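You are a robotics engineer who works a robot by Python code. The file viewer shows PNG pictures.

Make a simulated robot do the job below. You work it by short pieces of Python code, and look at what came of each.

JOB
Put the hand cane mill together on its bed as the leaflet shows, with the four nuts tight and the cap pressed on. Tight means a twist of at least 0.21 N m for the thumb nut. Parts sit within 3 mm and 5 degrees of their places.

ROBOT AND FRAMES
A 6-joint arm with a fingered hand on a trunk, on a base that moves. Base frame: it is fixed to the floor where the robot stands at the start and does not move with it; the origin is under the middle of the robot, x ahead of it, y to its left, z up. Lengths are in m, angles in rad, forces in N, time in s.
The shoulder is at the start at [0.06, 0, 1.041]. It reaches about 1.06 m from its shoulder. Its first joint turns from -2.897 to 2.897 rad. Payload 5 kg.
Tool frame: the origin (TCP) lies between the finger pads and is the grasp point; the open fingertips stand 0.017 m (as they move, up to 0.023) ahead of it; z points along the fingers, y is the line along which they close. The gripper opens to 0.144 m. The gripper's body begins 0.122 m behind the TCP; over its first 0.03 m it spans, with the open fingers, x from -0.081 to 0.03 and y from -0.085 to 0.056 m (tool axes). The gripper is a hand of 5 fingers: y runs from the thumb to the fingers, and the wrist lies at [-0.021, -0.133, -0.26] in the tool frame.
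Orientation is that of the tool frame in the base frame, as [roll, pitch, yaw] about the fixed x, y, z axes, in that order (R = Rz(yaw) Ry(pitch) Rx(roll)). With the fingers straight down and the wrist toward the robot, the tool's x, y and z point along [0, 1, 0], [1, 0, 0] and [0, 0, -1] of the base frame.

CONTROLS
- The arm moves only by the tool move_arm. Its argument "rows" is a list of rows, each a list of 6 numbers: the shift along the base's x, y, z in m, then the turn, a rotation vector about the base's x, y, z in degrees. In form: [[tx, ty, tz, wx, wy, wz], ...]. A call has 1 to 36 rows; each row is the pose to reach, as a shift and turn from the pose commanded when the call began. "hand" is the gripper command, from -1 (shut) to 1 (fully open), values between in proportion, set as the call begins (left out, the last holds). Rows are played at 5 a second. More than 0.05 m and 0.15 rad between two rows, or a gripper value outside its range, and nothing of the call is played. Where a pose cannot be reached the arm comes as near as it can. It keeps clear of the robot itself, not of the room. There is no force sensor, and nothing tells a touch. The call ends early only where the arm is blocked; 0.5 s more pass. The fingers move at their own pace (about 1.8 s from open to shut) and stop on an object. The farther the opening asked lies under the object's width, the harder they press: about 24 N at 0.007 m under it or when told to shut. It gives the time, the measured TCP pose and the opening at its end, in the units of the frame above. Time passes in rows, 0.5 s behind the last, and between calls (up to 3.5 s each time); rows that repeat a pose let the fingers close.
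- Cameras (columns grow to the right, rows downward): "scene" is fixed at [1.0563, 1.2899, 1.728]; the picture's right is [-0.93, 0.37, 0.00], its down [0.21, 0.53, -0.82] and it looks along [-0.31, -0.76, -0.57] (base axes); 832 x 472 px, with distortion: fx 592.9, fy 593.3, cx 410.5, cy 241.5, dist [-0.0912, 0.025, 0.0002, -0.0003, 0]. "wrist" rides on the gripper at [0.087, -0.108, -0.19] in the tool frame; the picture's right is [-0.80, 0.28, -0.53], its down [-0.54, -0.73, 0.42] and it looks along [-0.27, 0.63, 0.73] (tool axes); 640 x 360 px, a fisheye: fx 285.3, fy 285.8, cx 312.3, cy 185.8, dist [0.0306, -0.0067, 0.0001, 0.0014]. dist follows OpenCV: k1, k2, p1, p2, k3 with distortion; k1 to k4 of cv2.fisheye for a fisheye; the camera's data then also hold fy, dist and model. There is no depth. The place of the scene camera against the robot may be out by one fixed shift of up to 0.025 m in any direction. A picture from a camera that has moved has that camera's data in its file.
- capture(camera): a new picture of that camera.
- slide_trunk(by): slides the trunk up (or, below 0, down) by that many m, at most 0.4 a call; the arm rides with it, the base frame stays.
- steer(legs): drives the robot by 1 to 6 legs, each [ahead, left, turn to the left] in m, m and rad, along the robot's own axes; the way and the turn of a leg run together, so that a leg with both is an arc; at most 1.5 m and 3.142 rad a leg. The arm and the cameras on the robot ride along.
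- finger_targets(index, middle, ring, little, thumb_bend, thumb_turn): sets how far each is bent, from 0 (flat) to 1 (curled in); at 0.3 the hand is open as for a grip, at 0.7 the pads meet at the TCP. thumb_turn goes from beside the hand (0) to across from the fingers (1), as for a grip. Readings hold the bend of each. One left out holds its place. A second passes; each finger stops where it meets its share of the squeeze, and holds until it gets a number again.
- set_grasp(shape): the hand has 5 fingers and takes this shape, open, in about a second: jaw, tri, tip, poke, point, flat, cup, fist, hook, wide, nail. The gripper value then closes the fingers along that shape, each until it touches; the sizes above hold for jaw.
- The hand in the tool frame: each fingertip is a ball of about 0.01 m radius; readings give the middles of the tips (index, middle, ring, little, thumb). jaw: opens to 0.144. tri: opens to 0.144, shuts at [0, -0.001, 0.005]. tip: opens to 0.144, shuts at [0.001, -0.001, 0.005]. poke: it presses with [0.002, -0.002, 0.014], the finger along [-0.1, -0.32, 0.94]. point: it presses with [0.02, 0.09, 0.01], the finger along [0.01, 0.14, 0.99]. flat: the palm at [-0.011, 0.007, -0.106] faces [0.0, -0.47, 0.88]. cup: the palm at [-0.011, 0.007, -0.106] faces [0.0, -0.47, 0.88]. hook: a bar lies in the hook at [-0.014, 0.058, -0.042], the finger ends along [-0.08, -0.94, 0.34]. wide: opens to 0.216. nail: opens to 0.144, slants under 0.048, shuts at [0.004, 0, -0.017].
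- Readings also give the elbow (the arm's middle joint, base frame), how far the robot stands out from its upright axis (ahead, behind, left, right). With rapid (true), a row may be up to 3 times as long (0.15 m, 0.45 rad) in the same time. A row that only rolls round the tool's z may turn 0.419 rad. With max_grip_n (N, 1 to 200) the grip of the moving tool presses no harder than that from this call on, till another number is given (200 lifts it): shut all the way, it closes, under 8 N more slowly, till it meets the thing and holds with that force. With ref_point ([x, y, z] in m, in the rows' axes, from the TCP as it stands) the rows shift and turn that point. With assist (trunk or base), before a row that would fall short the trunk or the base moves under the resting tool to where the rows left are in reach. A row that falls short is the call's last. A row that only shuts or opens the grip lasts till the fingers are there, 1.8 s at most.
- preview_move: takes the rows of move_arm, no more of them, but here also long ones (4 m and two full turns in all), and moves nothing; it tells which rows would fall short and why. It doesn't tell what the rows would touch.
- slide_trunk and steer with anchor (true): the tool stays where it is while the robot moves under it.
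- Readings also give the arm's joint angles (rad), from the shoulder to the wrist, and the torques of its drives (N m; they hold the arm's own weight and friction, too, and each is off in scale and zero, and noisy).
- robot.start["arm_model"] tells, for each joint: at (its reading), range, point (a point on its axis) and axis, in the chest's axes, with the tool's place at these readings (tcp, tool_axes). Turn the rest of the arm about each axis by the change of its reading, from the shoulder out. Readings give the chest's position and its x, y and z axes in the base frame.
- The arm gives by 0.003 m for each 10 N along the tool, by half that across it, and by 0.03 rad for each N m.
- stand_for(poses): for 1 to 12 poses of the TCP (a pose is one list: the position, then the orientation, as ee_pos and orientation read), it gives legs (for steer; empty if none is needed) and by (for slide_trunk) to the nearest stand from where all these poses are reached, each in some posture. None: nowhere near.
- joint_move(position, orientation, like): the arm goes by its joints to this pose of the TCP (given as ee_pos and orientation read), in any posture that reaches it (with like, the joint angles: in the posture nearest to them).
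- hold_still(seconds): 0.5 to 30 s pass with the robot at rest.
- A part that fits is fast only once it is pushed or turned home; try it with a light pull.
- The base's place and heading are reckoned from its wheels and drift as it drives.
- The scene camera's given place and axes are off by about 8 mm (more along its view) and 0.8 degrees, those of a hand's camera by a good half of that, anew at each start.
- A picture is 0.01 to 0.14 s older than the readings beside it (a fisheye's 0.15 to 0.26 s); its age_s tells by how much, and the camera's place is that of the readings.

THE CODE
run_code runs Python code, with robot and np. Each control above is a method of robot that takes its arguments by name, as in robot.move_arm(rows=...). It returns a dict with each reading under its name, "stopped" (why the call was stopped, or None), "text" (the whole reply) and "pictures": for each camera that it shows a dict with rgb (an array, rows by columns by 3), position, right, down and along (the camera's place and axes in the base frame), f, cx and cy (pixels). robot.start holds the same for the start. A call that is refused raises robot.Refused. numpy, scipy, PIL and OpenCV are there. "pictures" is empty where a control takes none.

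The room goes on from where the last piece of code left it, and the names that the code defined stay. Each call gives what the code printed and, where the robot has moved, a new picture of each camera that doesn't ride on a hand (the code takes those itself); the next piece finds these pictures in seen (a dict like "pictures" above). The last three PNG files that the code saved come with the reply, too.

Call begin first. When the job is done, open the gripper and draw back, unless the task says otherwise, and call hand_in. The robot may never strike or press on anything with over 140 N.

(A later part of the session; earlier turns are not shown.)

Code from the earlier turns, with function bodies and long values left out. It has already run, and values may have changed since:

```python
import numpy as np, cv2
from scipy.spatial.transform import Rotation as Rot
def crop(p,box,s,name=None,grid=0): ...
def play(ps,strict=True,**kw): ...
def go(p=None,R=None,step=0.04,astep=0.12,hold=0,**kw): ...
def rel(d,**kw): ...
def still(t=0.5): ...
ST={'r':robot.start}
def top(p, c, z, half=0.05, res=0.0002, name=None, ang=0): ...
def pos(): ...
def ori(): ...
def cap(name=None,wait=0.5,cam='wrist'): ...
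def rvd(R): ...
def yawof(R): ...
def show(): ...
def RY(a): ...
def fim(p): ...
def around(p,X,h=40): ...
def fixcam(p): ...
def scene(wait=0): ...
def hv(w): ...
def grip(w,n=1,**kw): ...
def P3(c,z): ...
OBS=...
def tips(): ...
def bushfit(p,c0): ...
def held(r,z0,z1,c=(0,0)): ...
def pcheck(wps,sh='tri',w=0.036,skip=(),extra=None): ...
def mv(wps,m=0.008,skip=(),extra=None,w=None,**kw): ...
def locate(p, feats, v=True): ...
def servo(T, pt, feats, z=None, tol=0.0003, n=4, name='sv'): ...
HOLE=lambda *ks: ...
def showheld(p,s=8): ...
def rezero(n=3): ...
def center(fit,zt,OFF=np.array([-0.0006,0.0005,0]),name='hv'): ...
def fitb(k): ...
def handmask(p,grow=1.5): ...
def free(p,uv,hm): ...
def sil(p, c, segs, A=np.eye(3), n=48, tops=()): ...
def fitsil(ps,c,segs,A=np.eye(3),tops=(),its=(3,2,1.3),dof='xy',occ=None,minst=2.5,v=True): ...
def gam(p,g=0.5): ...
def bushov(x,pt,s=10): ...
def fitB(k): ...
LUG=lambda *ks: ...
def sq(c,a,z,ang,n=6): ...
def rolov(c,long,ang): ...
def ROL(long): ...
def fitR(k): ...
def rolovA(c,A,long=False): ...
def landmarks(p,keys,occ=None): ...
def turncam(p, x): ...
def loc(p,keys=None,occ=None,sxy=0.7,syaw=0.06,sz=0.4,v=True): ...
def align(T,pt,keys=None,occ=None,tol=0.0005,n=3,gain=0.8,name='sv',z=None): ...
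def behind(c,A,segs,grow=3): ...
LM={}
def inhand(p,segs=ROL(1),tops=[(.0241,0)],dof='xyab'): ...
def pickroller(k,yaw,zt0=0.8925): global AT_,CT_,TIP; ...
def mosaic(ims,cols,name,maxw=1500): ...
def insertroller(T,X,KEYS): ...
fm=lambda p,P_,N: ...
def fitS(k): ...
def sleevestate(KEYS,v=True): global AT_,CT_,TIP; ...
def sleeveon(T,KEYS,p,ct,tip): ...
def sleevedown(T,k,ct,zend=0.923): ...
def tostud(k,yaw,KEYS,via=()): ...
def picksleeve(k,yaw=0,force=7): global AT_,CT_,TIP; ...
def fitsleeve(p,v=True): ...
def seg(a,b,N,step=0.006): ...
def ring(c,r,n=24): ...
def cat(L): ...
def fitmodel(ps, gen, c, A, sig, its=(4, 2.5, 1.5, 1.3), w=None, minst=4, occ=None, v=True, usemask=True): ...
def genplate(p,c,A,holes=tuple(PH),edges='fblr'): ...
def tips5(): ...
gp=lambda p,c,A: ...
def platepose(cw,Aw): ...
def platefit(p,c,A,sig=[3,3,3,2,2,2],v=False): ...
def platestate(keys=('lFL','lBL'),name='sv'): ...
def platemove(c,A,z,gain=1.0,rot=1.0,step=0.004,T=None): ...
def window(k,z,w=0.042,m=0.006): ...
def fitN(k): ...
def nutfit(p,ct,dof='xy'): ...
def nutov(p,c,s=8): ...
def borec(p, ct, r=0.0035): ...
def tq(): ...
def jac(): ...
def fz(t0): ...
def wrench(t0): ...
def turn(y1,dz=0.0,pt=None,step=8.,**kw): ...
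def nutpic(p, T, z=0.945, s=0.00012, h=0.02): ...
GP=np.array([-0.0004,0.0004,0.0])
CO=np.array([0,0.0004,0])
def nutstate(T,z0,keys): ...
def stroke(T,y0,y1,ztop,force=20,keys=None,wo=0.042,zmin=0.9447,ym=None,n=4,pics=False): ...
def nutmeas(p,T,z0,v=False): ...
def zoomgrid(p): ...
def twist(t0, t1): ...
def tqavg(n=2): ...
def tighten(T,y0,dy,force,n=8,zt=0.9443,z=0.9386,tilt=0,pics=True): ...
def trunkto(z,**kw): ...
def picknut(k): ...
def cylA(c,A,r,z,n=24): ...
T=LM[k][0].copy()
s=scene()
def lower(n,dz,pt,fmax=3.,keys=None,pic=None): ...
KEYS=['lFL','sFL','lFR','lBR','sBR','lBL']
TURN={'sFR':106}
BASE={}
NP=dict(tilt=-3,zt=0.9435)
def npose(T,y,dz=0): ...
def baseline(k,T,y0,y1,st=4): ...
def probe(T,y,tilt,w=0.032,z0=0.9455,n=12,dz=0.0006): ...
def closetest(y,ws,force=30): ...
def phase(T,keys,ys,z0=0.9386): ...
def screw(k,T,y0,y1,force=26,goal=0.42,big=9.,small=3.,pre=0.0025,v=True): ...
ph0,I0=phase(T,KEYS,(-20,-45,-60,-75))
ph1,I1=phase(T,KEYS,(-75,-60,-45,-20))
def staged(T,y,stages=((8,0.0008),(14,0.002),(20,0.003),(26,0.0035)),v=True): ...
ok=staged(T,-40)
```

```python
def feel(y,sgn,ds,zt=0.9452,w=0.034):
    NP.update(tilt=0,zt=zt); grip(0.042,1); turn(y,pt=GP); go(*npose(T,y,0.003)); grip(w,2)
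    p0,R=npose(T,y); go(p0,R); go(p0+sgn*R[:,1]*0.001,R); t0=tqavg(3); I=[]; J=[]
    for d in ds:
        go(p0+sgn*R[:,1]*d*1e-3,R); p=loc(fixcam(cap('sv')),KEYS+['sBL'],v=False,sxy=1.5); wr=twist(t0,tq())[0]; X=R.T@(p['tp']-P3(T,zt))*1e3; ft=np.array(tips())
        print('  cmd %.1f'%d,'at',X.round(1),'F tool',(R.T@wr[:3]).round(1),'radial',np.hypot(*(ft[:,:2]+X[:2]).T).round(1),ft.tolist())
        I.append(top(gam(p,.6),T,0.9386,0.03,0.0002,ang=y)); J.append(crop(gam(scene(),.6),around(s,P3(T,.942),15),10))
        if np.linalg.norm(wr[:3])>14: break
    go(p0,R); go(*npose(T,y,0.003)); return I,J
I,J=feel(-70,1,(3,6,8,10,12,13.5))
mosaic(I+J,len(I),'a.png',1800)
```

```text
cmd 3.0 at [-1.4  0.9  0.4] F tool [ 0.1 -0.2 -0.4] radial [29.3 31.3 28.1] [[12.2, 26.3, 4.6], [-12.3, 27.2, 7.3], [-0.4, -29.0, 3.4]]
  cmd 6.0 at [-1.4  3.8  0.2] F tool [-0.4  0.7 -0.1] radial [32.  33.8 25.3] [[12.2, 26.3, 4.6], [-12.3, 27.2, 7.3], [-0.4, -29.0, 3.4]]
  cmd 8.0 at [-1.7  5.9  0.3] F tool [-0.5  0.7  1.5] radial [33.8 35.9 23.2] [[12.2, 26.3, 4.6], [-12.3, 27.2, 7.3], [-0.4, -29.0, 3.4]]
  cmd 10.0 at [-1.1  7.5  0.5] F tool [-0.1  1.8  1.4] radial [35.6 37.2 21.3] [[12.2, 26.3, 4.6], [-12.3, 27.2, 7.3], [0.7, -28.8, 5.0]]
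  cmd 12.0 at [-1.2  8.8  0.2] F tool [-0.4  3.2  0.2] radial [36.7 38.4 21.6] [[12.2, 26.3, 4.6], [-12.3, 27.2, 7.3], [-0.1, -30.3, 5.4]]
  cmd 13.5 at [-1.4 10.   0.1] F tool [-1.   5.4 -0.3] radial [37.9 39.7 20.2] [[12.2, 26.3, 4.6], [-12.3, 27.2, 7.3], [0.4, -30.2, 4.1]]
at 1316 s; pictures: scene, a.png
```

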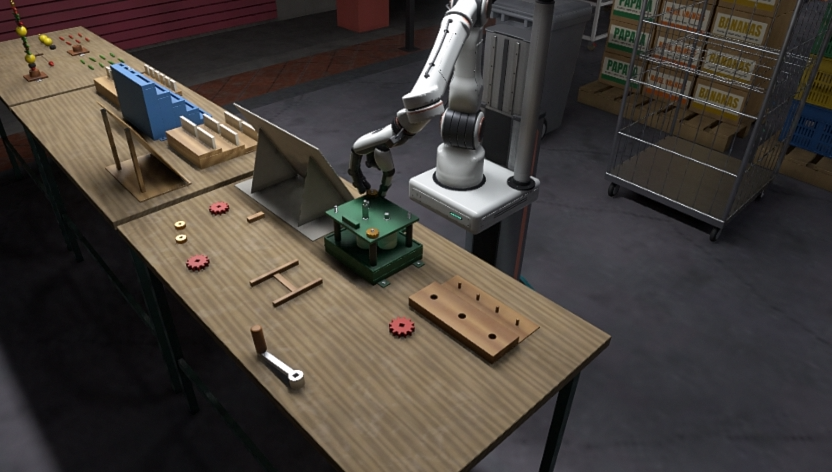

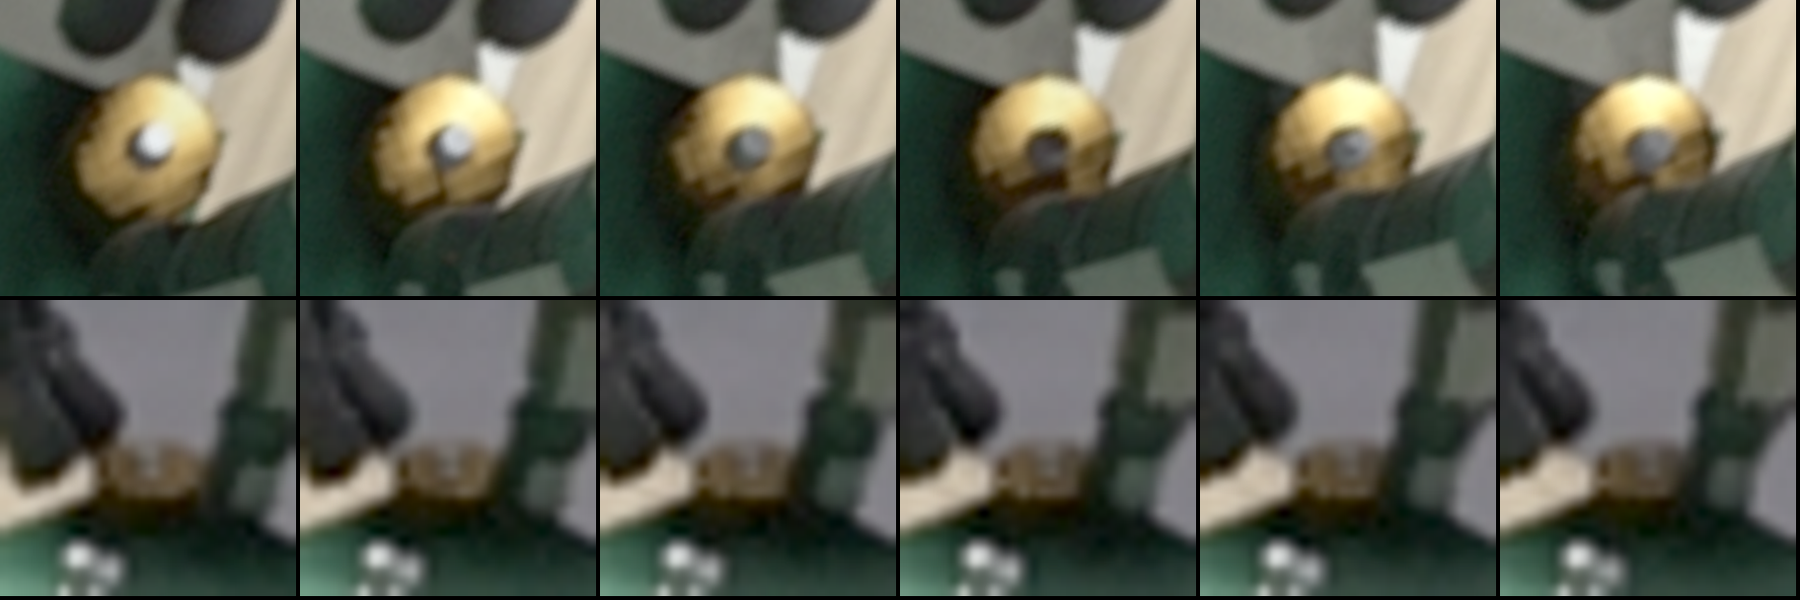

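```python
def recentre(T,y,keys,n=3):
    global CO
    E=[]
    for i in range(n):
        go(*npose(T,y+3-3*i,0.003)); p=loc(fixcam(cap('sv')),keys,v=False,sxy=1.5); E.append(ST['p']-p['tp'])
    E=np.array(E); print('aim - seen mm',(E*1e3).round(1).tolist()); CO=E.mean(0); return CO
def screw(k,T,y0,y1,force=26,goal=0.42,big=9.,small=3.,pre=0.0025,v=True,lim=-13):
    turn(y0,pt=GP,step=8.5); go(*npose(T,y0,0.003),step=0.006); go(*npose(T,y0)); grip(0,1,max_grip_n=force); go(*npose(T,y0,-pre))
    y=y0; out=[]; tw=0; why='end'
    while y>y1+0.1:
        y=max(y1,y-(big if tw<0.15 else small)); go(*npose(T,y,-pre),astep=0.08)
        w,sd=twist(BASE[k](y),tq()); tw=-w[5]
        if tw>0.15: still(0.5); w2,sd=twist(BASE[k](y),tq()); tw=(tw-w2[5])/2; w=(w+w2)/2
        ft=tips(); out.append((y,tw))
        if v and (tw>0.15 or y==y1 or v>1): print('  %.0f twist %.2f'%(y,tw),'F',w[:3].round(1),'z %.4f'%pos()[2],ft)
        if ft[2][1]>lim or abs(ft[2][0])>7.5: why='thumb slips'; break
        if len(out)>1 and (out[-1][1]+out[-2][1])/2>=goal: why='goal'; break
    grip(0.042,1); go(*npose(T,y),hold=1); rel([0,0,0.005])
    print(why,'turned %.0f'%(y0-y),np.round([o[1] for o in out],2)); TURN[k]=TURN.get(k,0)+y0-y
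    return why,out
grip(0.042,2); NP.update(tilt=-1,zt=0.9443); turn(-50,pt=GP)
recentre(T,-50,KEYS+['sBL']); recentre(T,-50,KEYS+['sBL'],2) if False else None
baseline('sFR',T,-40,-67,3)
why,out=screw('sFR',T,-40,-64,force=26,big=3.,pre=0.0015,v=2)
```

```text
aim - seen mm [[2.8, -1.1, 0.9], [2.6, -0.6, 0.7], [3.1, -0.5, 0.8]]
baseline rms [0.33  0.223 0.068 0.178 0.059 0.07  0.025]
  -43 twist -0.04 F [  4.5   3.2 -14.4] z 0.9490 [[11.3, 10.9, 4.9], [-12.7, 15.2, 6.6], [0.8, -12.1, 1.3]]
thumb slips turned 3 [-0.04]
at 1336 s; pictures: scene
```

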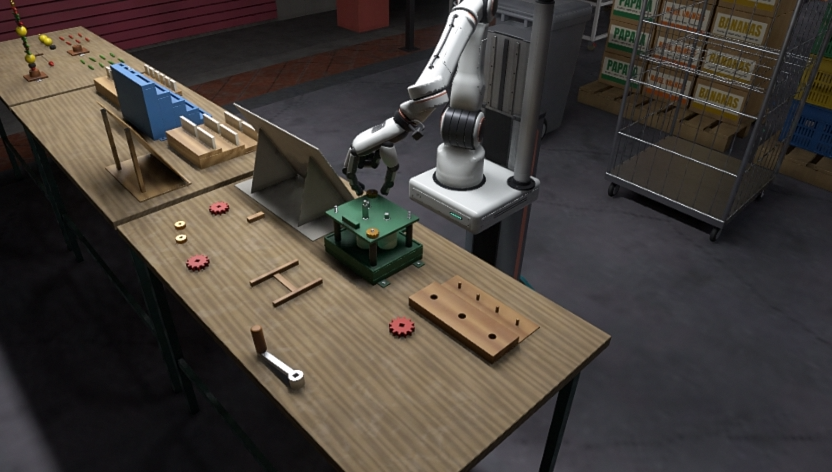

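```python
def trygrip(T,y,tilt,zt,fs=(8,26)):
    NP.update(tilt=tilt,zt=zt); grip(0.042,1); turn(y,pt=GP); go(*npose(T,y,0.004),step=0.006); grip(0.028,2); t0=tqavg(); go(*npose(T,y,0.0015)); go(*npose(T,y))
    print('tilt',tilt,'zt',zt,'z %.4f fz %.1f'%(pos()[2],fz(t0)),'rot err',rvd(ori()@ST['R'].T).round(2),tips())
    for f in fs:
        grip(0,1,max_grip_n=f); still(0.5); print('  ',f,ST['r']['width'],tips(),'z %.4f fz %.1f'%(pos()[2],fz(t0)))
    grip(0.042,2); go(*npose(T,y,0.004))
trygrip(T,-50,-2,0.9425)
trygrip(T,-50,-2,0.9410)
trygrip(T,-15,-3,0.9420)
```

```text
tilt -2 zt 0.9425 z 0.9440 fz 3.7 rot err [-0.04  0.26 -4.62] [[12.9, 24.2, 6.2], [-12.9, 23.8, 6.0], [-0.3, -26.4, 4.4]]
   8 0.0126 [[13.6, 12.3, 5.7], [-13.2, 16.3, 6.6], [-0.1, -19.1, 3.9]] z 0.9444 fz 7.2
   26 0.0093 [[12.3, 9.1, 5.9], [-14.7, 16.7, 7.4], [-1.2, -10.0, 1.9]] z 0.9499 fz 7.5
tilt -2 zt 0.941 z 0.9448 fz 5.3 rot err [ 0.07  0.13 -4.79] [[11.8, 24.0, 5.4], [-12.5, 23.8, 4.9], [0.1, -24.7, 4.1]]
   8 0.0157 [[13.5, 14.0, 4.3], [-12.2, 16.2, 5.6], [-1.8, -18.4, 4.4]] z 0.9453 fz 7.7
   26 0.0141 [[12.0, 12.0, 3.3], [-13.0, 16.5, 4.5], [-0.7, -17.0, 2.5]] z 0.9452 fz 4.6
tilt -3 zt 0.942 z 0.9434 fz 1.5 rot err [-0.14 -0.27 -4.9 ] [[13.3, 22.9, 6.2], [-12.4, 23.5, 4.8], [-0.7, -25.8, 4.1]]
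   8 0.0133 [[12.3, 16.5, 6.1], [-11.5, 15.5, 5.5], [-0.3, -20.3, 3.7]] z 0.9432 fz 3.3
   26 0.0118 [[11.2, 13.1, 5.3], [-12.6, 14.5, 6.3], [-2.5, -19.5, 4.6]] z 0.9435 fz 4.6
at 1364 s; pictures: scene
```

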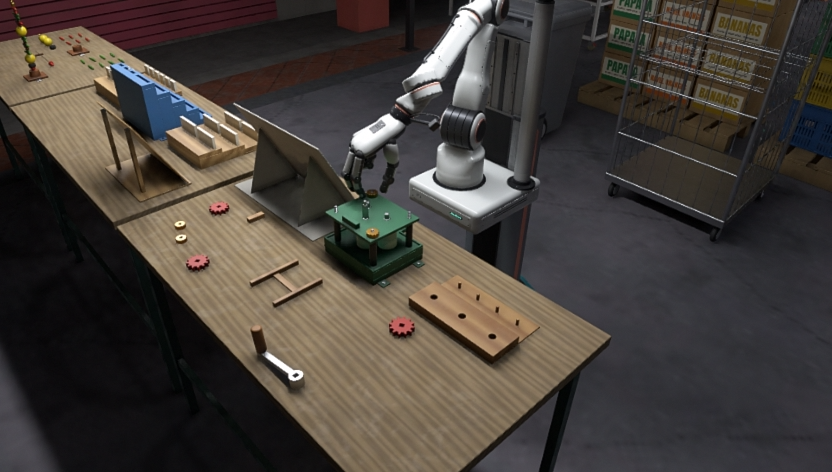

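```python
show(); CO=np.zeros(3)
def rezero(n=3):
    # my tracked aim := mean of several readings, each after a small move
    E=[];W=[]
    for i in range(n):
        if i: rel([0,0,0.003*(-1)**(i+1)])
        p=fixcam(cap()); E.append(p['tp']-ST['p']); W.append(rvd(p['tR']@ST['R'].T))
    if n%2==0: rel([0,0,-0.003])
    e=np.mean(E,0); w=np.mean(W,0); print('rezero',(e*1e3).round(1),w.round(2))
    ST['p']=ST['p']+e; ST['R']=Rot.from_rotvec(np.radians(w)).as_matrix()@ST['R']
rel([0,0,0.02]); rezero(); go(P3(T,0.97),RY(-40)); show()
for y in np.arange(-43,-71,-3): turn(y,pt=GP)
show(); turn(-40,pt=GP); show()
for i in range(2):
    grip(0,1,max_grip_n=8); still(0.5); print(tips(),ST['r']['width']); grip(0.042,1); show()
for i in range(6): rel([0,0,0.003]); rel([0,0,-0.003])
show()
```

```text
t 1364.3 pos [ 0.5833 -0.2297  0.9455] err mm [-3.2  0.8 -1.2] rot err [-0.09 -0.47 -5.07] yaw -20.1 w 0.0429 q [-0.29 -0.48  0.    2.46 -0.87  0.78  0.85] 
rezero [-3.1  0.3 -1.4] [-0.16 -0.24 -5.04]
t 1368.5 pos [ 0.5849 -0.2305  0.9695] err mm [ 0.7 -0.2 -0.5] rot err [0.17 0.2  0.05] yaw -40.0 w 0.0429 q [-0.38 -0.37  0.    2.3  -1.    1.16  1.08] 
t 1374.5 pos [ 0.5848 -0.23    0.9702] err mm [0.3 0.3 0.2] rot err [ 0.07 -0.1   0.08] yaw -69.9 w 0.0429 q [-0.45 -0.18  0.    2.14 -1.13  1.57  1.42] 
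t 1375.7 pos [ 0.5836 -0.2299  0.9702] err mm [-0.7  0.4  0.2] rot err [-0.07  0.01  0.34] yaw -39.7 w 0.0429 q [-0.38 -0.38  0.    2.3  -1.    1.16  1.08] 
[[11.7, 4.7, 5.0], [-12.1, 4.9, 5.0], [0.4, -7.7, 4.4]] 0.0
t 1379.9 pos [ 0.5835 -0.2297  0.9703] err mm [-0.7  0.6  0.3] rot err [-0.13 -0.16 -0.01] yaw -40.0 w 0.041 q [-0.38 -0.38  0.    2.31 -1.    1.16  1.08] 
[[12.8, 5.9, 5.1], [-11.1, 7.4, 5.2], [0.5, -6.0, 4.1]] 0.0004
t 1383.7 pos [ 0.5835 -0.2297  0.9703] err mm [-0.7  0.6  0.3] rot err [-0.13 -0.16 -0.01] yaw -40.0 w 0.0399 q [-0.38 -0.38  0.    2.31 -1.    1.16  1.08] 
t 1390.4 pos [ 0.5836 -0.2304  0.9698] err mm [-0.7 -0.1 -0.2] rot err [-0.13 -0.16  0.05] yaw -40.0 w 0.0398 q [-0.38 -0.38  0.    2.31 -1.    1.16  1.08]
at 1390 s; pictures: scene
```

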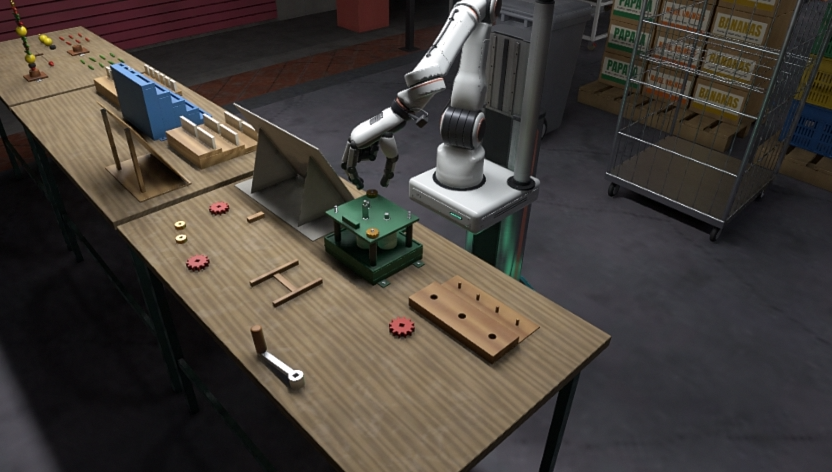

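```python
_play0=play if '_play0' not in globals() else _play0
def play(ps,strict=True,**kw):
    r=_play0(ps,strict,**kw)
    extra=[l for l in r['text'].split('\n') if not any(l.startswith(k) for k in r if k!='text') and l.strip()]
    if extra: print('NOTE:',extra)
    e=np.linalg.norm(rvd(ori()@ST['R'].T))
    if e>2.5: print('ROT ERR %.1f'%e)
    return r
NP.update(tilt=-2.5,zt=0.9428); go(*npose(T,-17,0.004),step=0.008)
baseline('sFR',T,-20,-47,3); show()
why,out=screw('sFR',T,-20,-47,force=26,big=3.,pre=0.0,v=2,lim=-14); show()
```

```text
baseline rms [0.332 0.179 0.078 0.179 0.075 0.053 0.036]
t 1398.6 pos [ 0.5835 -0.2294  0.945 ] err mm [-0.6  0.1 -0.8] rot err [ 0.08 -0.   -0.06] yaw -47.1 w 0.0402 q [-0.44 -0.31  0.    2.33 -1.12  1.22  1.31] 
  -23 twist 0.13 F [ 2.6 -3.7 -0.8] z 0.9435 [[12.0, 13.0, 4.8], [-13.0, 17.3, 5.3], [-0.7, -17.9, 3.7]]
  -26 twist 0.21 F [ 0.7 -4.2 -1.2] z 0.9440 [[12.0, 13.0, 4.8], [-12.5, 18.3, 6.4], [-2.5, -18.4, 3.8]]
  -29 twist 0.09 F [  5.9   0.  -18.7] z 0.9511 [[11.6, 11.5, 4.2], [-12.9, 16.0, 5.0], [-0.4, -11.1, 2.6]]
thumb slips turned 9 [0.13 0.21 0.09]
t 1408.3 pos [ 0.5837 -0.2297  0.9493] err mm [-0.1 -0.1  1.5] rot err [-0.1  -0.07  0.22] yaw -28.8 w 0.0425 q [-0.35 -0.43  0.    2.42 -0.98  0.94  1.03]
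at 1408 s; pictures: scene
```

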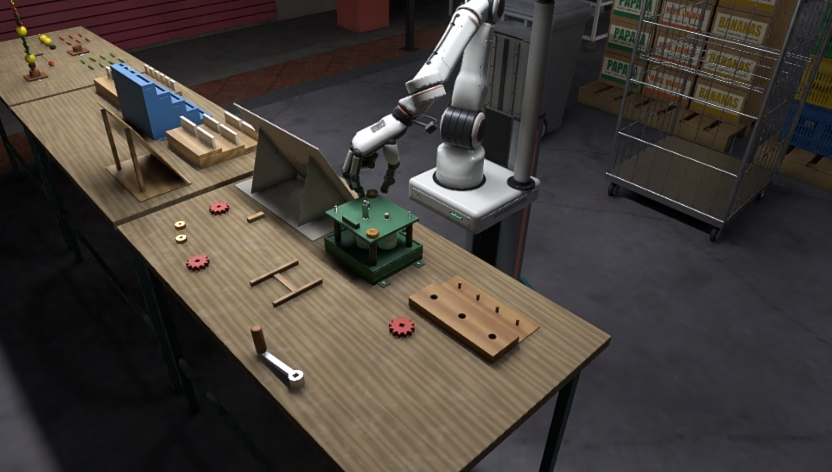

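```python
def circR(ft):
    P_=np.array(ft)[:,:2]; A=2*(P_[1:]-P_[0]); b=(P_[1:]**2).sum(1)-(P_[0]**2).sum(); c=np.linalg.solve(A,b); return c.round(1),round(float(np.linalg.norm(P_[0]-c)),1)
def trygrip(T,y,tilt,zt,fs=(8,26)):
    NP.update(tilt=tilt,zt=zt); grip(0.042,1); turn(y,pt=GP); go(*npose(T,y,0.004),step=0.006); t0=tqavg(); go(*npose(T,y,0.0015)); go(*npose(T,y))
    print('tilt',tilt,'zt',zt,'z %.4f fz %.1f'%(pos()[2],fz(t0)),'err',((pos()-ST['p'])*1e3).round(1),rvd(ori()@ST['R'].T).round(2))
    for f in fs:
        grip(0,1,max_grip_n=f); still(0.5); print('  ',f,ST['r']['width'],tips(),circR(tips()),'z %.4f fz %.1f'%(pos()[2],fz(t0)))
    grip(0.042,2); go(*npose(T,y,0.004))
TBL=LM['sBL'][0].copy(); TFR=LM['sFR'][0].copy(); TFL=LM['sFL'][0].copy(); TBR=LM['sBR'][0].copy()
OBS['nFR']=('c',TFR.copy(),0.0145,0.92,0.9386)
mv([(P3(TFR,1.01),RY(-20)),(P3(TBL,1.01),RY(50)),(P3(TBL,0.955),RY(50))],m=0.002,skip=('nFR','sFR','top','nBL'))
trygrip(TBL,50,0,0.9443,fs=(8,16))
```

```text
tilt 0 zt 0.9443 z 0.9454 fz 0.1 err [-0.2  0.4  1.1] [-0.16  0.21  0.  ]
   8 0.0206 [[12.9, 17.1, 6.0], [-12.3, 20.1, 6.3], [0.1, -21.8, 3.8]] (array([-1.9,  0.4]), 22.3) z 0.9451 fz 1.1
   16 0.0177 [[12.9, 17.1, 6.0], [-13.1, 19.0, 5.2], [-0.2, -21.2, 4.8]] (array([-1.4,  0.6]), 21.8) z 0.9455 fz 2.0
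at 1421 s; pictures: scene
```

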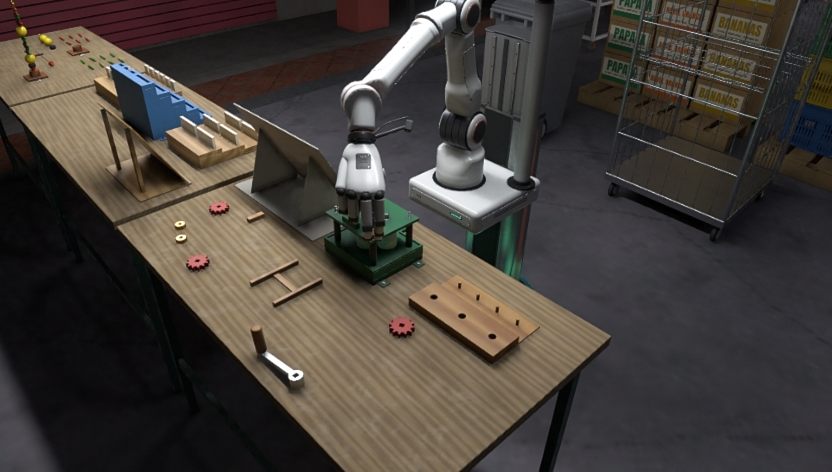

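```python
KBL=['lFL','sFL','lBL','lBR','sBR','lFR']
def screw(k,T,y0,y1,force=26,goal=0.42,big=9.,small=3.,pre=0.0025,v=True,lim=-15):
    turn(y0,pt=GP,step=7); go(*npose(T,y0,0.003),step=0.006); go(*npose(T,y0)); grip(0,1,max_grip_n=force); go(*npose(T,y0,-pre))
    y=y0; out=[]; tw=0; why='end'
    if v: print('  grip',circR(tips()),'z %.4f'%pos()[2])
    while y>y1+0.1:
        y=max(y1,y-(big if tw<0.15 else small)); go(*npose(T,y,-pre),astep=0.08)
        w,sd=twist(BASE[k](y),tq()); tw=-w[5]
        if tw>0.15: still(0.5); w2,sd=twist(BASE[k](y),tq()); tw=(tw-w2[5])/2; w=(w+w2)/2
        ft=tips(); out.append((y,tw))
        if v and (tw>0.15 or y==y1 or v>1): print('  %.0f (%.1f) twist %.2f'%(y,yawof(ori()),tw),'F',w[:3].round(1),'z %.4f'%pos()[2],'thumb',ft[2],circR(ft))
        if ft[2][1]>lim or abs(ft[2][0])>7.5: why='thumb slips'; break
        if len(out)>1 and (out[-1][1]+out[-2][1])/2>=goal: why='goal'; break
    grip(0.042,2); go(*npose(T,y)); rel([0,0,0.005])
    print(why,'turned %.0f'%(y0-y),np.round([o[1] for o in out],2)); TURN[k]=TURN.get(k,0)+y0-y
    return why,out
NP.update(tilt=-1,zt=0.9443)
ph0,I0=phase(TBL,KBL,(70,55,40))
baseline('sBL',TBL,62,35,3)
why,out=screw('sBL',TBL,62,41,force=26,big=3.,pre=0.001,v=2,goal=0.45)
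ph1,I1=phase(TBL,KBL,(40,55,70))
mosaic(I0+I1[::-1],3,'a.png',1750)
```

```text
phase 16.5 [(0.9389, 17.7, 0.2), (0.9384, 14.9, 0.21), (0.9383, 17.1, 0.16)]
baseline rms [0.265 0.322 0.063 0.231 0.053 0.073 0.023]
  grip (array([-1.1,  0.7]), 22.1) z 0.9449
  59 (59.2) twist -0.05 F [ 1.5 -2.7 -2.7] z 0.9449 thumb [-0.4, -21.0, 4.2] (array([-0.5,  0.7]), 21.7)
  56 (56.0) twist 0.09 F [ 1.2 -1.8 -3. ] z 0.9450 thumb [-1.2, -20.5, 3.7] (array([-0.5,  1. ]), 21.5)
  53 (53.2) twist 0.05 F [ 2.6 -1.3 -3.2] z 0.9449 thumb [-1.9, -19.9, 3.6] (array([-1.8,  0.9]), 20.8)
  50 (50.3) twist 0.12 F [ 2.2 -2.6 -3.8] z 0.9450 thumb [-1.9, -19.9, 3.6] (array([-0.3,  1.3]), 21.3)
  47 (47.8) twist 0.22 F [ 2.4 -3.3 -2.6] z 0.9454 thumb [-2.0, -20.9, 3.1] (array([-0.3,  0.8]), 21.7)
  44 (43.8) twist 0.10 F [  1.9  -3.  -10.8] z 0.9509 thumb [3.5, -11.2, 1.0] (array([-3.1,  4. ]), 16.6)
thumb slips turned 18 [-0.05  0.09  0.05  0.12  0.22  0.1 ]
   phase 15.7 [(0.9384, 15.0, 0.14), (0.9389, 16.1, 0.15), (0.9386, 15.9, 0.14)]
at 1447 s; pictures: scene, a.png
```

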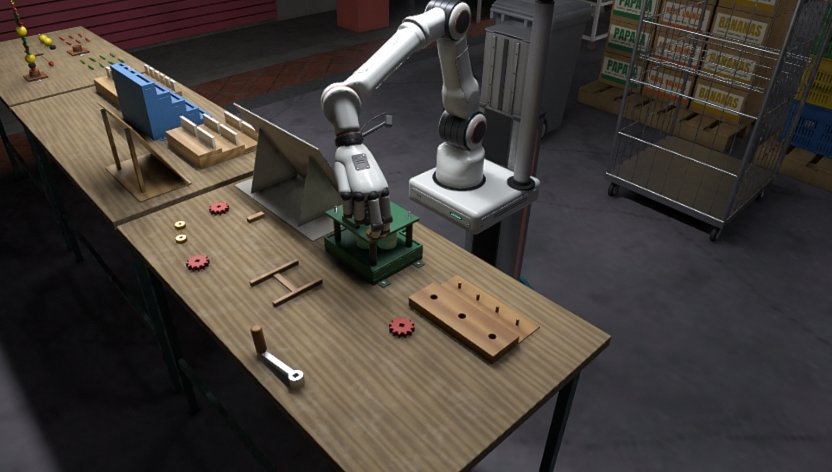

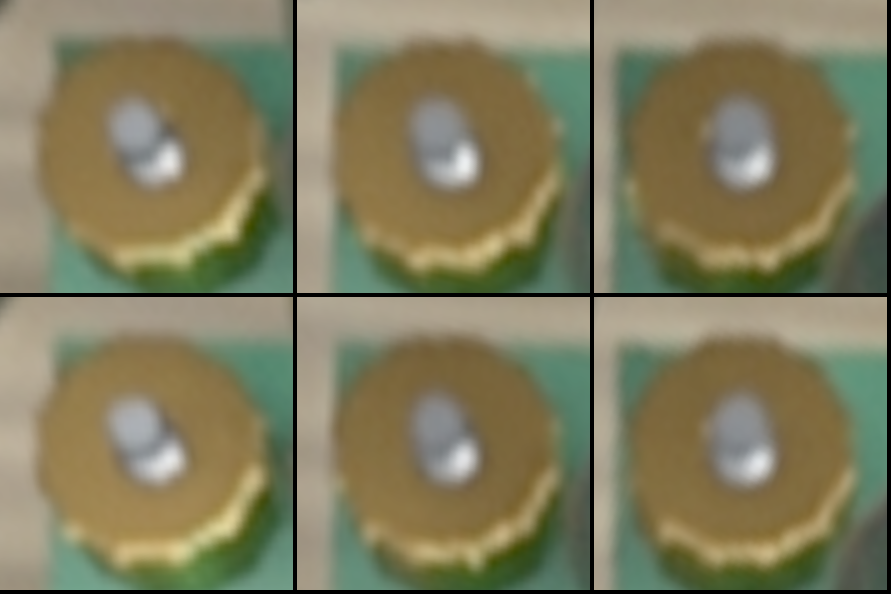

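```python
def screw2(k,T,y0,y1,w=0.014,pre=0.006,goal=0.45,step=3.,v=True,pics=False):
    turn(y0,pt=GP,step=7); go(*npose(T,y0,0.003),step=0.006); go(*npose(T,y0)); grip(0,1,max_grip_n=8)
    go(*npose(T,y0,-pre*0.6),step=0.002); grip(w,2,max_grip_n=30); go(*npose(T,y0,-pre),step=0.002)
    y=y0; out=[]; why='end'; ims=[]
    while True:
        wr=np.mean([twist(BASE[k](y),t)[0] for t in (tq(),(still(0.5),tq())[1])],0); tw=-wr[5]; ft=tips(); out.append(tw)
        if v: print('  %.0f (%.1f) twist %.2f'%(y,yawof(ori()),tw),'F',wr[:3].round(1),'z %.4f'%pos()[2],'w',ST['r']['width'],'thumb',ft[2],circR(ft))
        if pics: ims.append(top(gam(fixcam(cap('sv',wait=0)),.6),T,0.9386,0.021,0.00014))
        if ft[2][1]>-14 or abs(ft[2][0])>8.5: why='thumb slips'; break
        if len(out)>1 and (out[-1]+out[-2])/2>=goal: why='goal'; break
        if y<=y1+0.1: break
        y=max(y1,y-step); go(*npose(T,y,-pre),astep=0.08)
    grip(0,1,max_grip_n=5) if False else None
    play([npose(T,y,-pre*0.4),npose(T,y,0),npose(T,y,0.002)],hand=hv(0.042)); grip(0.042,2); rel([0,0,0.003])
    print(why,'turned %.0f'%(y0-y),np.round(out,2)); TURN[k]=TURN.get(k,0)+y0-y
    return why,out,ims
baseline('sBL',TBL,62,26,3)
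why,out,ims=screw2('sBL',TBL,62,32,pics=True)
ph2,I2=phase(TBL,KBL,(40,55,70))
mosaic(ims+I2,6,'a.png',1800)
```

```text
baseline rms [0.295 0.23  0.057 0.284 0.057 0.031 0.022]
  62 (62.2) twist 0.02 F [ 0.7 -0.5 -9.1] z 0.9440 w 0.0211 thumb [0.6, -20.5, 3.6] (array([-0.2,  1.2]), 21.7)
  59 (58.8) twist 0.02 F [ 1.8 -1.2 -9.7] z 0.9439 w 0.0211 thumb [-0.5, -18.9, 2.3] (array([-0.2,  2.1]), 21.0)
  56 (56.1) twist 0.10 F [ 1.1 -0.3 -9.7] z 0.9439 w 0.0208 thumb [-0.7, -19.8, 3.1] (array([-1.2,  1.2]), 21.0)
  53 (53.6) twist 0.14 F [ 1.1 -0.5 -9.7] z 0.9445 w 0.0203 thumb [-1.9, -19.7, 3.7] (array([-1.2,  1.3]), 21.0)
  50 (50.7) twist 0.21 F [ 2.4 -1.6 -9.5] z 0.9446 w 0.0195 thumb [-1.9, -19.7, 3.7] (array([-0.5,  2.1]), 21.8)
  47 (47.9) twist 0.31 F [ 1.9 -1.2 -9.4] z 0.9445 w 0.0201 thumb [-1.4, -20.1, 3.5] (array([-1.6,  1.7]), 21.8)
  44 (44.8) twist 0.43 F [ 5.6 -0.3 -9.9] z 0.9443 w 0.0201 thumb [-1.4, -20.1, 3.5] (array([-0.7,  1.4]), 21.5)
  41 (42.0) twist 0.48 F [ 5.2 -3.7 -9.7] z 0.9430 w 0.0201 thumb [-1.4, -20.1, 3.5] (array([-1.2,  1.3]), 21.4)
goal turned 21 [0.02 0.02 0.1  0.14 0.21 0.31 0.43 0.48]
   phase 14.1 [(0.9383, 13.6, 0.2), (0.9387, 12.9, 0.2), (0.9386, 16.0, 0.18)]
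at 1477 s; pictures: scene, a.png
```

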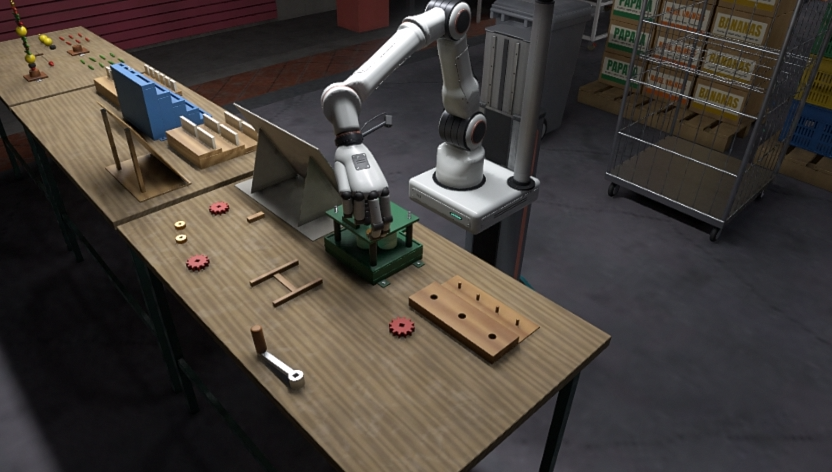

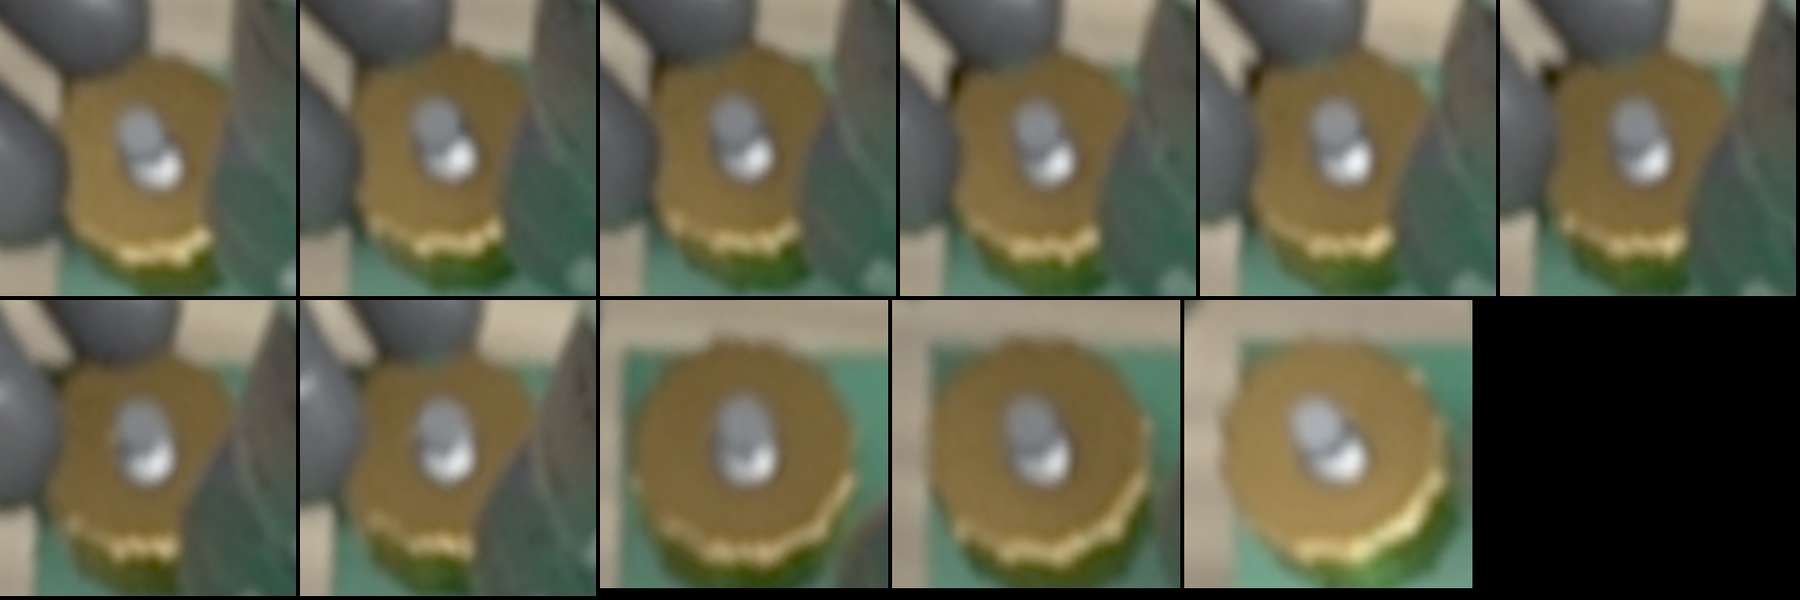

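```python
def hop(T,y,z=0.955,zc=1.012):
    p=ST['p']; wps=[(P3(p,zc),ST['R']),(P3(T,zc),RY(y)),(P3(T,z),RY(y))]
    return mv(wps,m=0.002,skip=('nB','nF','sF','sB','top'),step=0.025)
hop(TFR,-45)
NP.update(tilt=-1,zt=0.9441)
ph0,I0=phase(TFR,KEYS,(-45,-60,-75))
go(*npose(TFR,-37,0.004)); baseline('sFR',TFR,-40,-76,3)
why,out,ims=screw2('sFR',TFR,-40,-70,pics=True,pre=0.007)
ph1,I1=phase(TFR,KEYS,(-75,-60,-45))
mosaic(I0+I1[::-1]+ims,6,'a.png',1800)
```

```text
(stud top not fitted)
   (stud top not fitted)
   phase 8.5 [(0.9392, 7.8, 0.23), (0.9386, 7.9, 0.22), (0.9409, 21.5, 0.15)]
baseline rms [0.269 0.27  0.059 0.205 0.078 0.053 0.028]
  -40 (-39.9) twist -0.29 F [  4.    0.3 -20.6] z 0.9440 w 0.0167 thumb [2.3, -19.9, 2.5] (array([-2. , -0.5]), 19.9)
  -43 (-43.2) twist -0.12 F [  5.5   0.9 -18.8] z 0.9437 w 0.0158 thumb [1.1, -19.9, 3.8] (array([ 0.6, -0.2]), 19.7)
  -46 (-46.1) twist -0.08 F [  5.1  -0.6 -18. ] z 0.9437 w 0.0142 thumb [-0.4, -21.2, 4.0] (array([ 0.9, -1.2]), 20.1)
  -49 (-48.9) twist -0.14 F [  3.    1.3 -17.5] z 0.9440 w 0.0141 thumb [0.2, -21.1, 4.0] (array([ 1.7, -0.8]), 20.4)
  -52 (-51.9) twist 0.06 F [  2.3  -0.3 -12.8] z 0.9435 w 0.0131 thumb [0.4, -18.8, 3.8] (array([ 1.3, -0.3]), 18.5)
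  -55 (-54.7) twist -0.06 F [  1.4  -0.2 -17.5] z 0.9452 w 0.0137 thumb [-0.9, -21.5, 3.5] (array([ 0.1, -0.8]), 20.7)
  -58 (-58.1) twist -0.13 F [  3.8  -1.4 -18.9] z 0.9444 w 0.0186 thumb [0.4, -20.1, 2.3] (array([0.4, 0.6]), 20.7)
  -61 (-61.0) twist -0.03 F [  1.6  -0.4 -15. ] z 0.9442 w 0.0134 thumb [-1.2, -21.2, 3.9] (array([ 0.6, -0.5]), 20.8)
  -64 (-63.8) twist -0.13 F [  1.   -0.6 -16.7] z 0.9440 w 0.0144 thumb [-1.1, -21.5, 5.0] (array([-0.1, -1.1]), 20.4)
  -67 (-66.9) twist -0.17 F [  2.4  -0.4 -17.7] z 0.9457 w 0.0165 thumb [-1.0, -20.6, 3.8] (array([1.5, 0.8]), 21.6)
  -70 (-69.9) twist -0.04 F [  0.6  -0.6 -20.5] z 0.9435 w 0.0123 thumb [-1.3, -21.9, 4.1] (array([-0.1, -1.1]), 20.8)
end turned 30 [-0.29 -0.12 -0.08 -0.14  0.06 -0.06 -0.13 -0.03 -0.13 -0.17 -0.04]
   (stud top not fitted)
   phase 0.6 [(0.9411, 29.2, 0.37), (0.939, 2.0, 0.2), (0.9382, 14.0, 0.12)]
at 1521 s; pictures: scene, a.png
```

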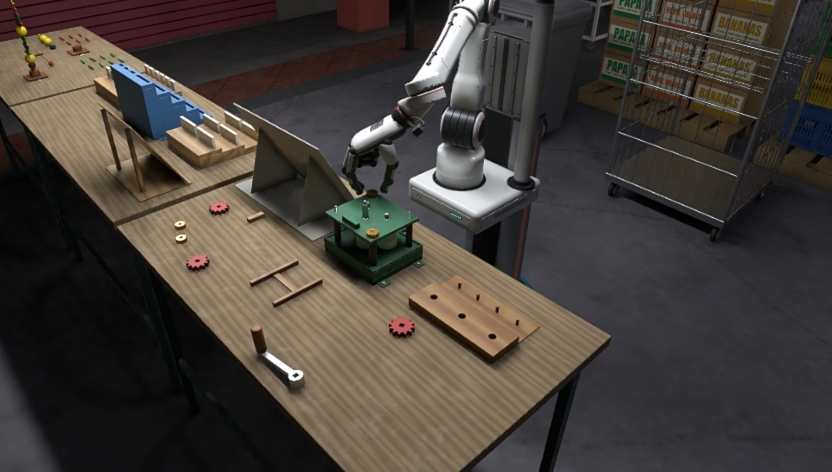

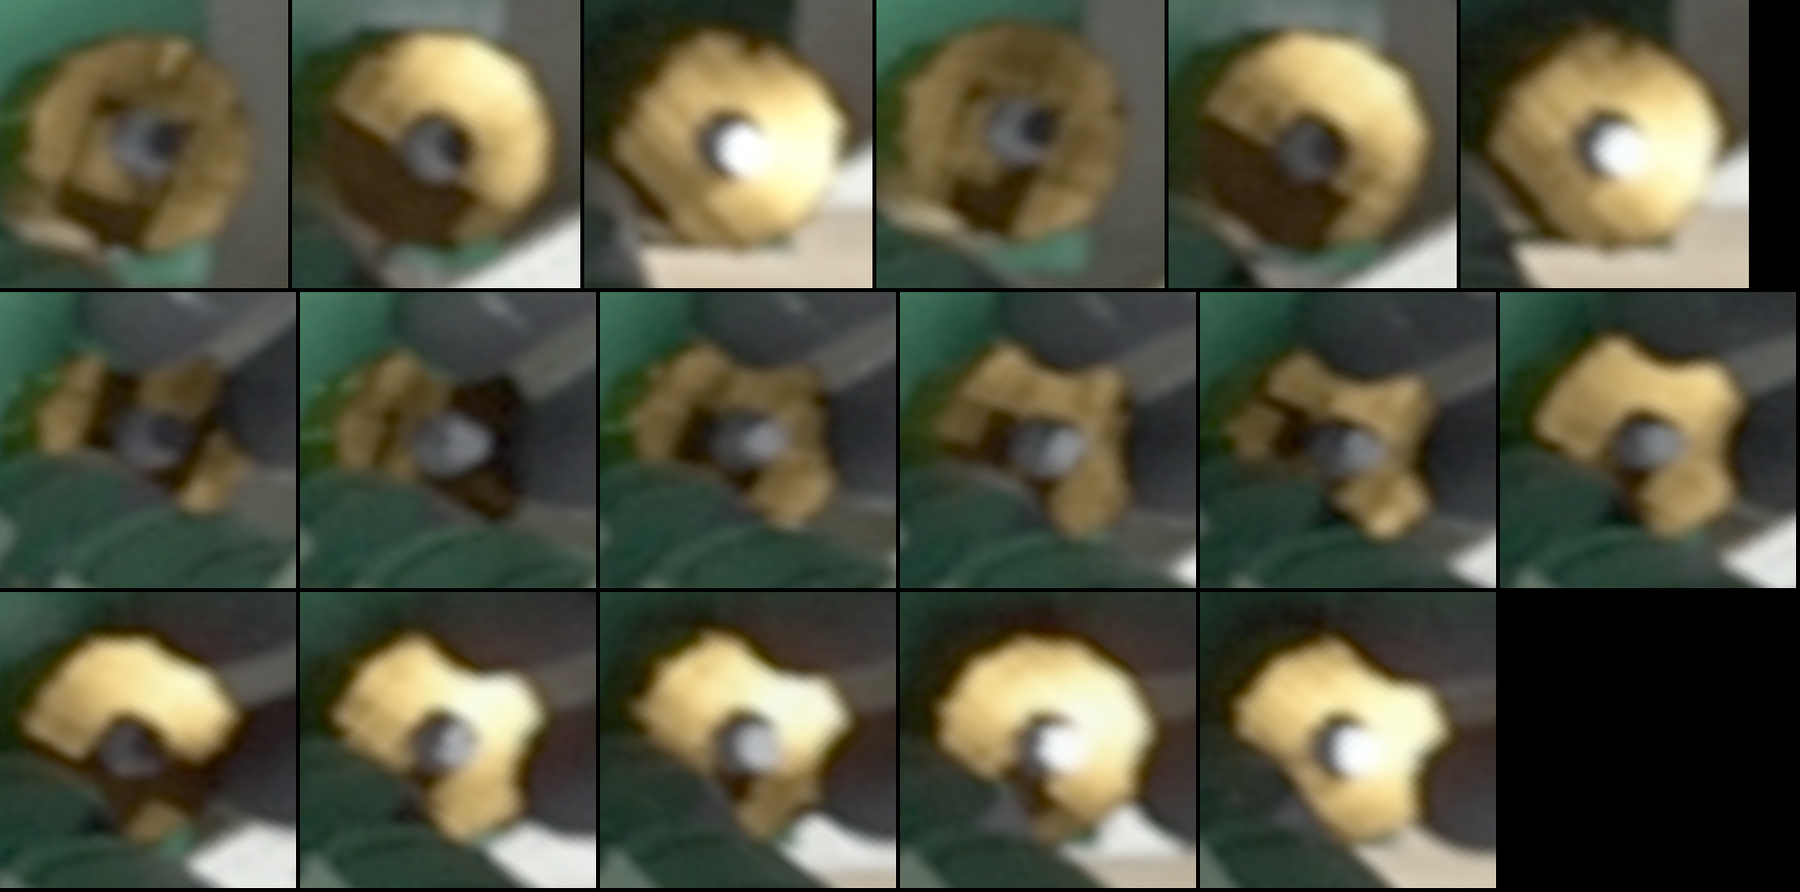

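```python
go(P3(TFR,0.955),RY(-66),astep=0.1); I=[]; J=[]
for i in range(6):
    p=fixcam(cap('sv',wait=0.5+0.13*i)); print(nutmeas(p,TFR,0.9386))
    I.append(crop(gam(p,.6),around(p,P3(TFR,.936),24),6)); J.append(crop(gam(scene(),.6),around(s,P3(TFR,.936),12),12))
mosaic(I+J,6,'a.png',1800)
```

```text
(np.float64(0.9390315702435924), np.float64(16.00579148100423), np.float64(0.10902107464851338), 45)
(np.float64(0.9391178481068281), np.float64(10.134283157074375), np.float64(0.14220688245892346), 36)
(np.float64(0.939131476806481), np.float64(13.677241140376758), np.float64(0.0857530310226146), 40)
(np.float64(0.9391424790822699), np.float64(10.210086078216642), np.float64(0.08890893663090496), 37)
(np.float64(0.9391565246037492), np.float64(11.274644452582292), np.float64(0.08852782968056157), 37)
(np.float64(0.9393033272160649), np.float64(15.079415412450473), np.float64(0.10113371911202543), 38)
at 1527 s; pictures: scene, a.png
```

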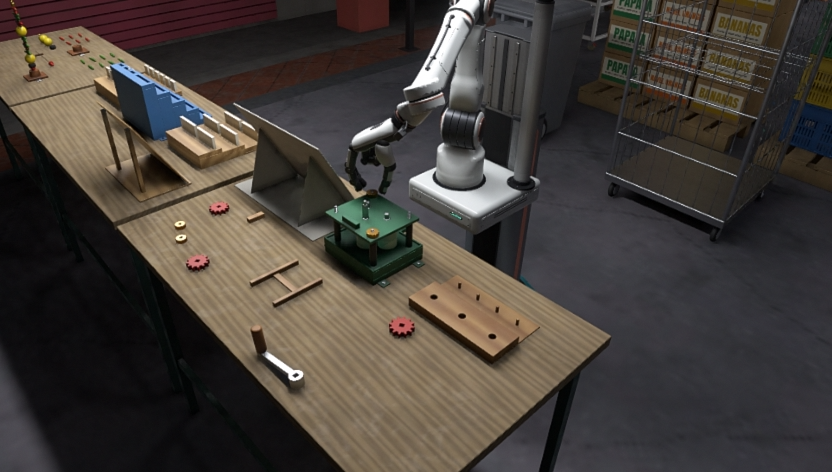

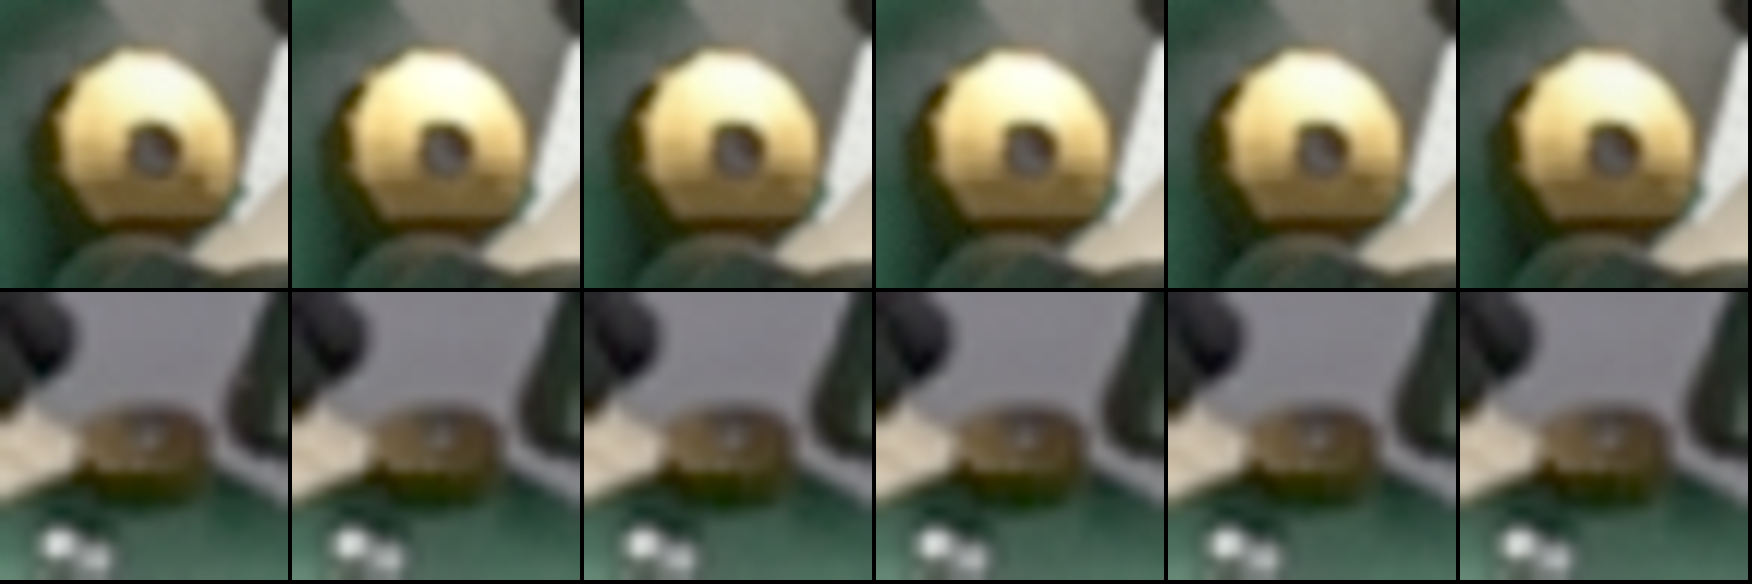

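```python
def watch(T,y,tilt,zt,f=8,n=5):
    NP.update(tilt=tilt,zt=zt); grip(0.042,1); turn(y,pt=GP); go(*npose(T,y,0.004),step=0.006); t0=tqavg(); go(*npose(T,y,0.0015)); go(*npose(T,y))
    print('tilt',tilt,'zt',zt,'z %.4f fz %.1f'%(pos()[2],fz(t0)),'err',((pos()-ST['p'])*1e3).round(1),rvd(ori()@ST['R'].T).round(2))
    grip(0,1,max_grip_n=f); I=[]
    for i in range(n):
        p=fixcam(cap('sv')); print('  ',ST['r']['width'],ST['r']['bend'],tips(),circR(tips()),'z %.4f fz %.1f'%(pos()[2],fz(t0)))
        I.append(crop(gam(p,.6),(277,212,337,278),5))
    grip(0.042,2); go(*npose(T,y,0.004)); return I
I=watch(TFR,-62,0,0.9455)+watch(TFR,-62,0,0.9465,f=4)
mosaic(I,5,'a.png',1800)
```

```text
tilt 0 zt 0.9455 z 0.9448 fz -0.7 err [-0.  -2.2 -0.7] [-0.03 -0.02 -0.12]
   0.0216 [0.65, 0.66, 1.0, 1.0, 0.63, 1.0] [[12.0, 19.8, 4.3], [-12.0, 17.0, 5.3], [0.5, -23.9, 4.1]] (array([ 2.3, -1. ]), 23.0) z 0.9449 fz -0.2
   0.0216 [0.65, 0.66, 1.0, 1.0, 0.63, 1.0] [[12.0, 19.8, 4.3], [-12.0, 17.0, 5.3], [0.5, -23.9, 4.1]] (array([ 2.3, -1. ]), 23.0) z 0.9449 fz -0.2
   0.0216 [0.65, 0.66, 1.0, 1.0, 0.63, 1.0] [[12.0, 19.8, 4.3], [-12.0, 17.0, 5.3], [0.5, -23.9, 4.1]] (array([ 2.3, -1. ]), 23.0) z 0.9449 fz -0.1
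   0.0216 [0.65, 0.66, 1.0, 1.0, 0.63, 1.0] [[12.0, 19.8, 4.3], [-12.0, 17.0, 5.3], [0.5, -23.9, 4.1]] (array([ 2.3, -1. ]), 23.0) z 0.9449 fz -0.3
   0.0216 [0.65, 0.66, 1.0, 1.0, 0.63, 1.0] [[12.0, 19.8, 4.3], [-12.0, 17.0, 5.3], [0.5, -23.9, 4.1]] (array([ 2.3, -1. ]), 23.0) z 0.9449 fz -0.0
tilt 0 zt 0.9465 z 0.9467 fz -0.0 err [ 0.1 -2.   0.2] [ 0.08  0.04 -0.12]
   0.0206 [0.65, 0.66, 0.98, 0.99, 0.63, 1.0] [[11.7, 18.0, 5.9], [-12.2, 17.6, 5.9], [0.4, -23.8, 4.3]] (array([ 0.1, -1.3]), 22.5) z 0.9469 fz 1.3
   0.0206 [0.66, 0.66, 0.99, 1.0, 0.63, 1.0] [[11.7, 18.0, 5.9], [-11.7, 15.9, 6.2], [0.4, -23.8, 4.3]] (array([ 1.7, -1.7]), 22.1) z 0.9469 fz 1.6
   0.0206 [0.66, 0.66, 0.99, 1.0, 0.63, 1.0] [[11.7, 18.0, 5.9], [-11.7, 15.9, 6.2], [0.4, -23.8, 4.3]] (array([ 1.7, -1.7]), 22.1) z 0.9469 fz 1.3
   0.0206 [0.66, 0.66, 0.99, 1.0, 0.63, 1.0] [[11.7, 18.0, 5.9], [-11.7, 15.9, 6.2], [0.4, -23.8, 4.3]] (array([ 1.7, -1.7]), 22.1) z 0.9469 fz 1.4
   0.0206 [0.66, 0.66, 0.99, 1.0, 0.63, 1.0] [[11.7, 18.0, 5.9], [-11.7, 15.9, 6.2], [0.4, -23.8, 4.3]] (array([ 1.7, -1.7]), 22.1) z 0.9469 fz 1.4
at 1546 s; pictures: scene, a.png
```

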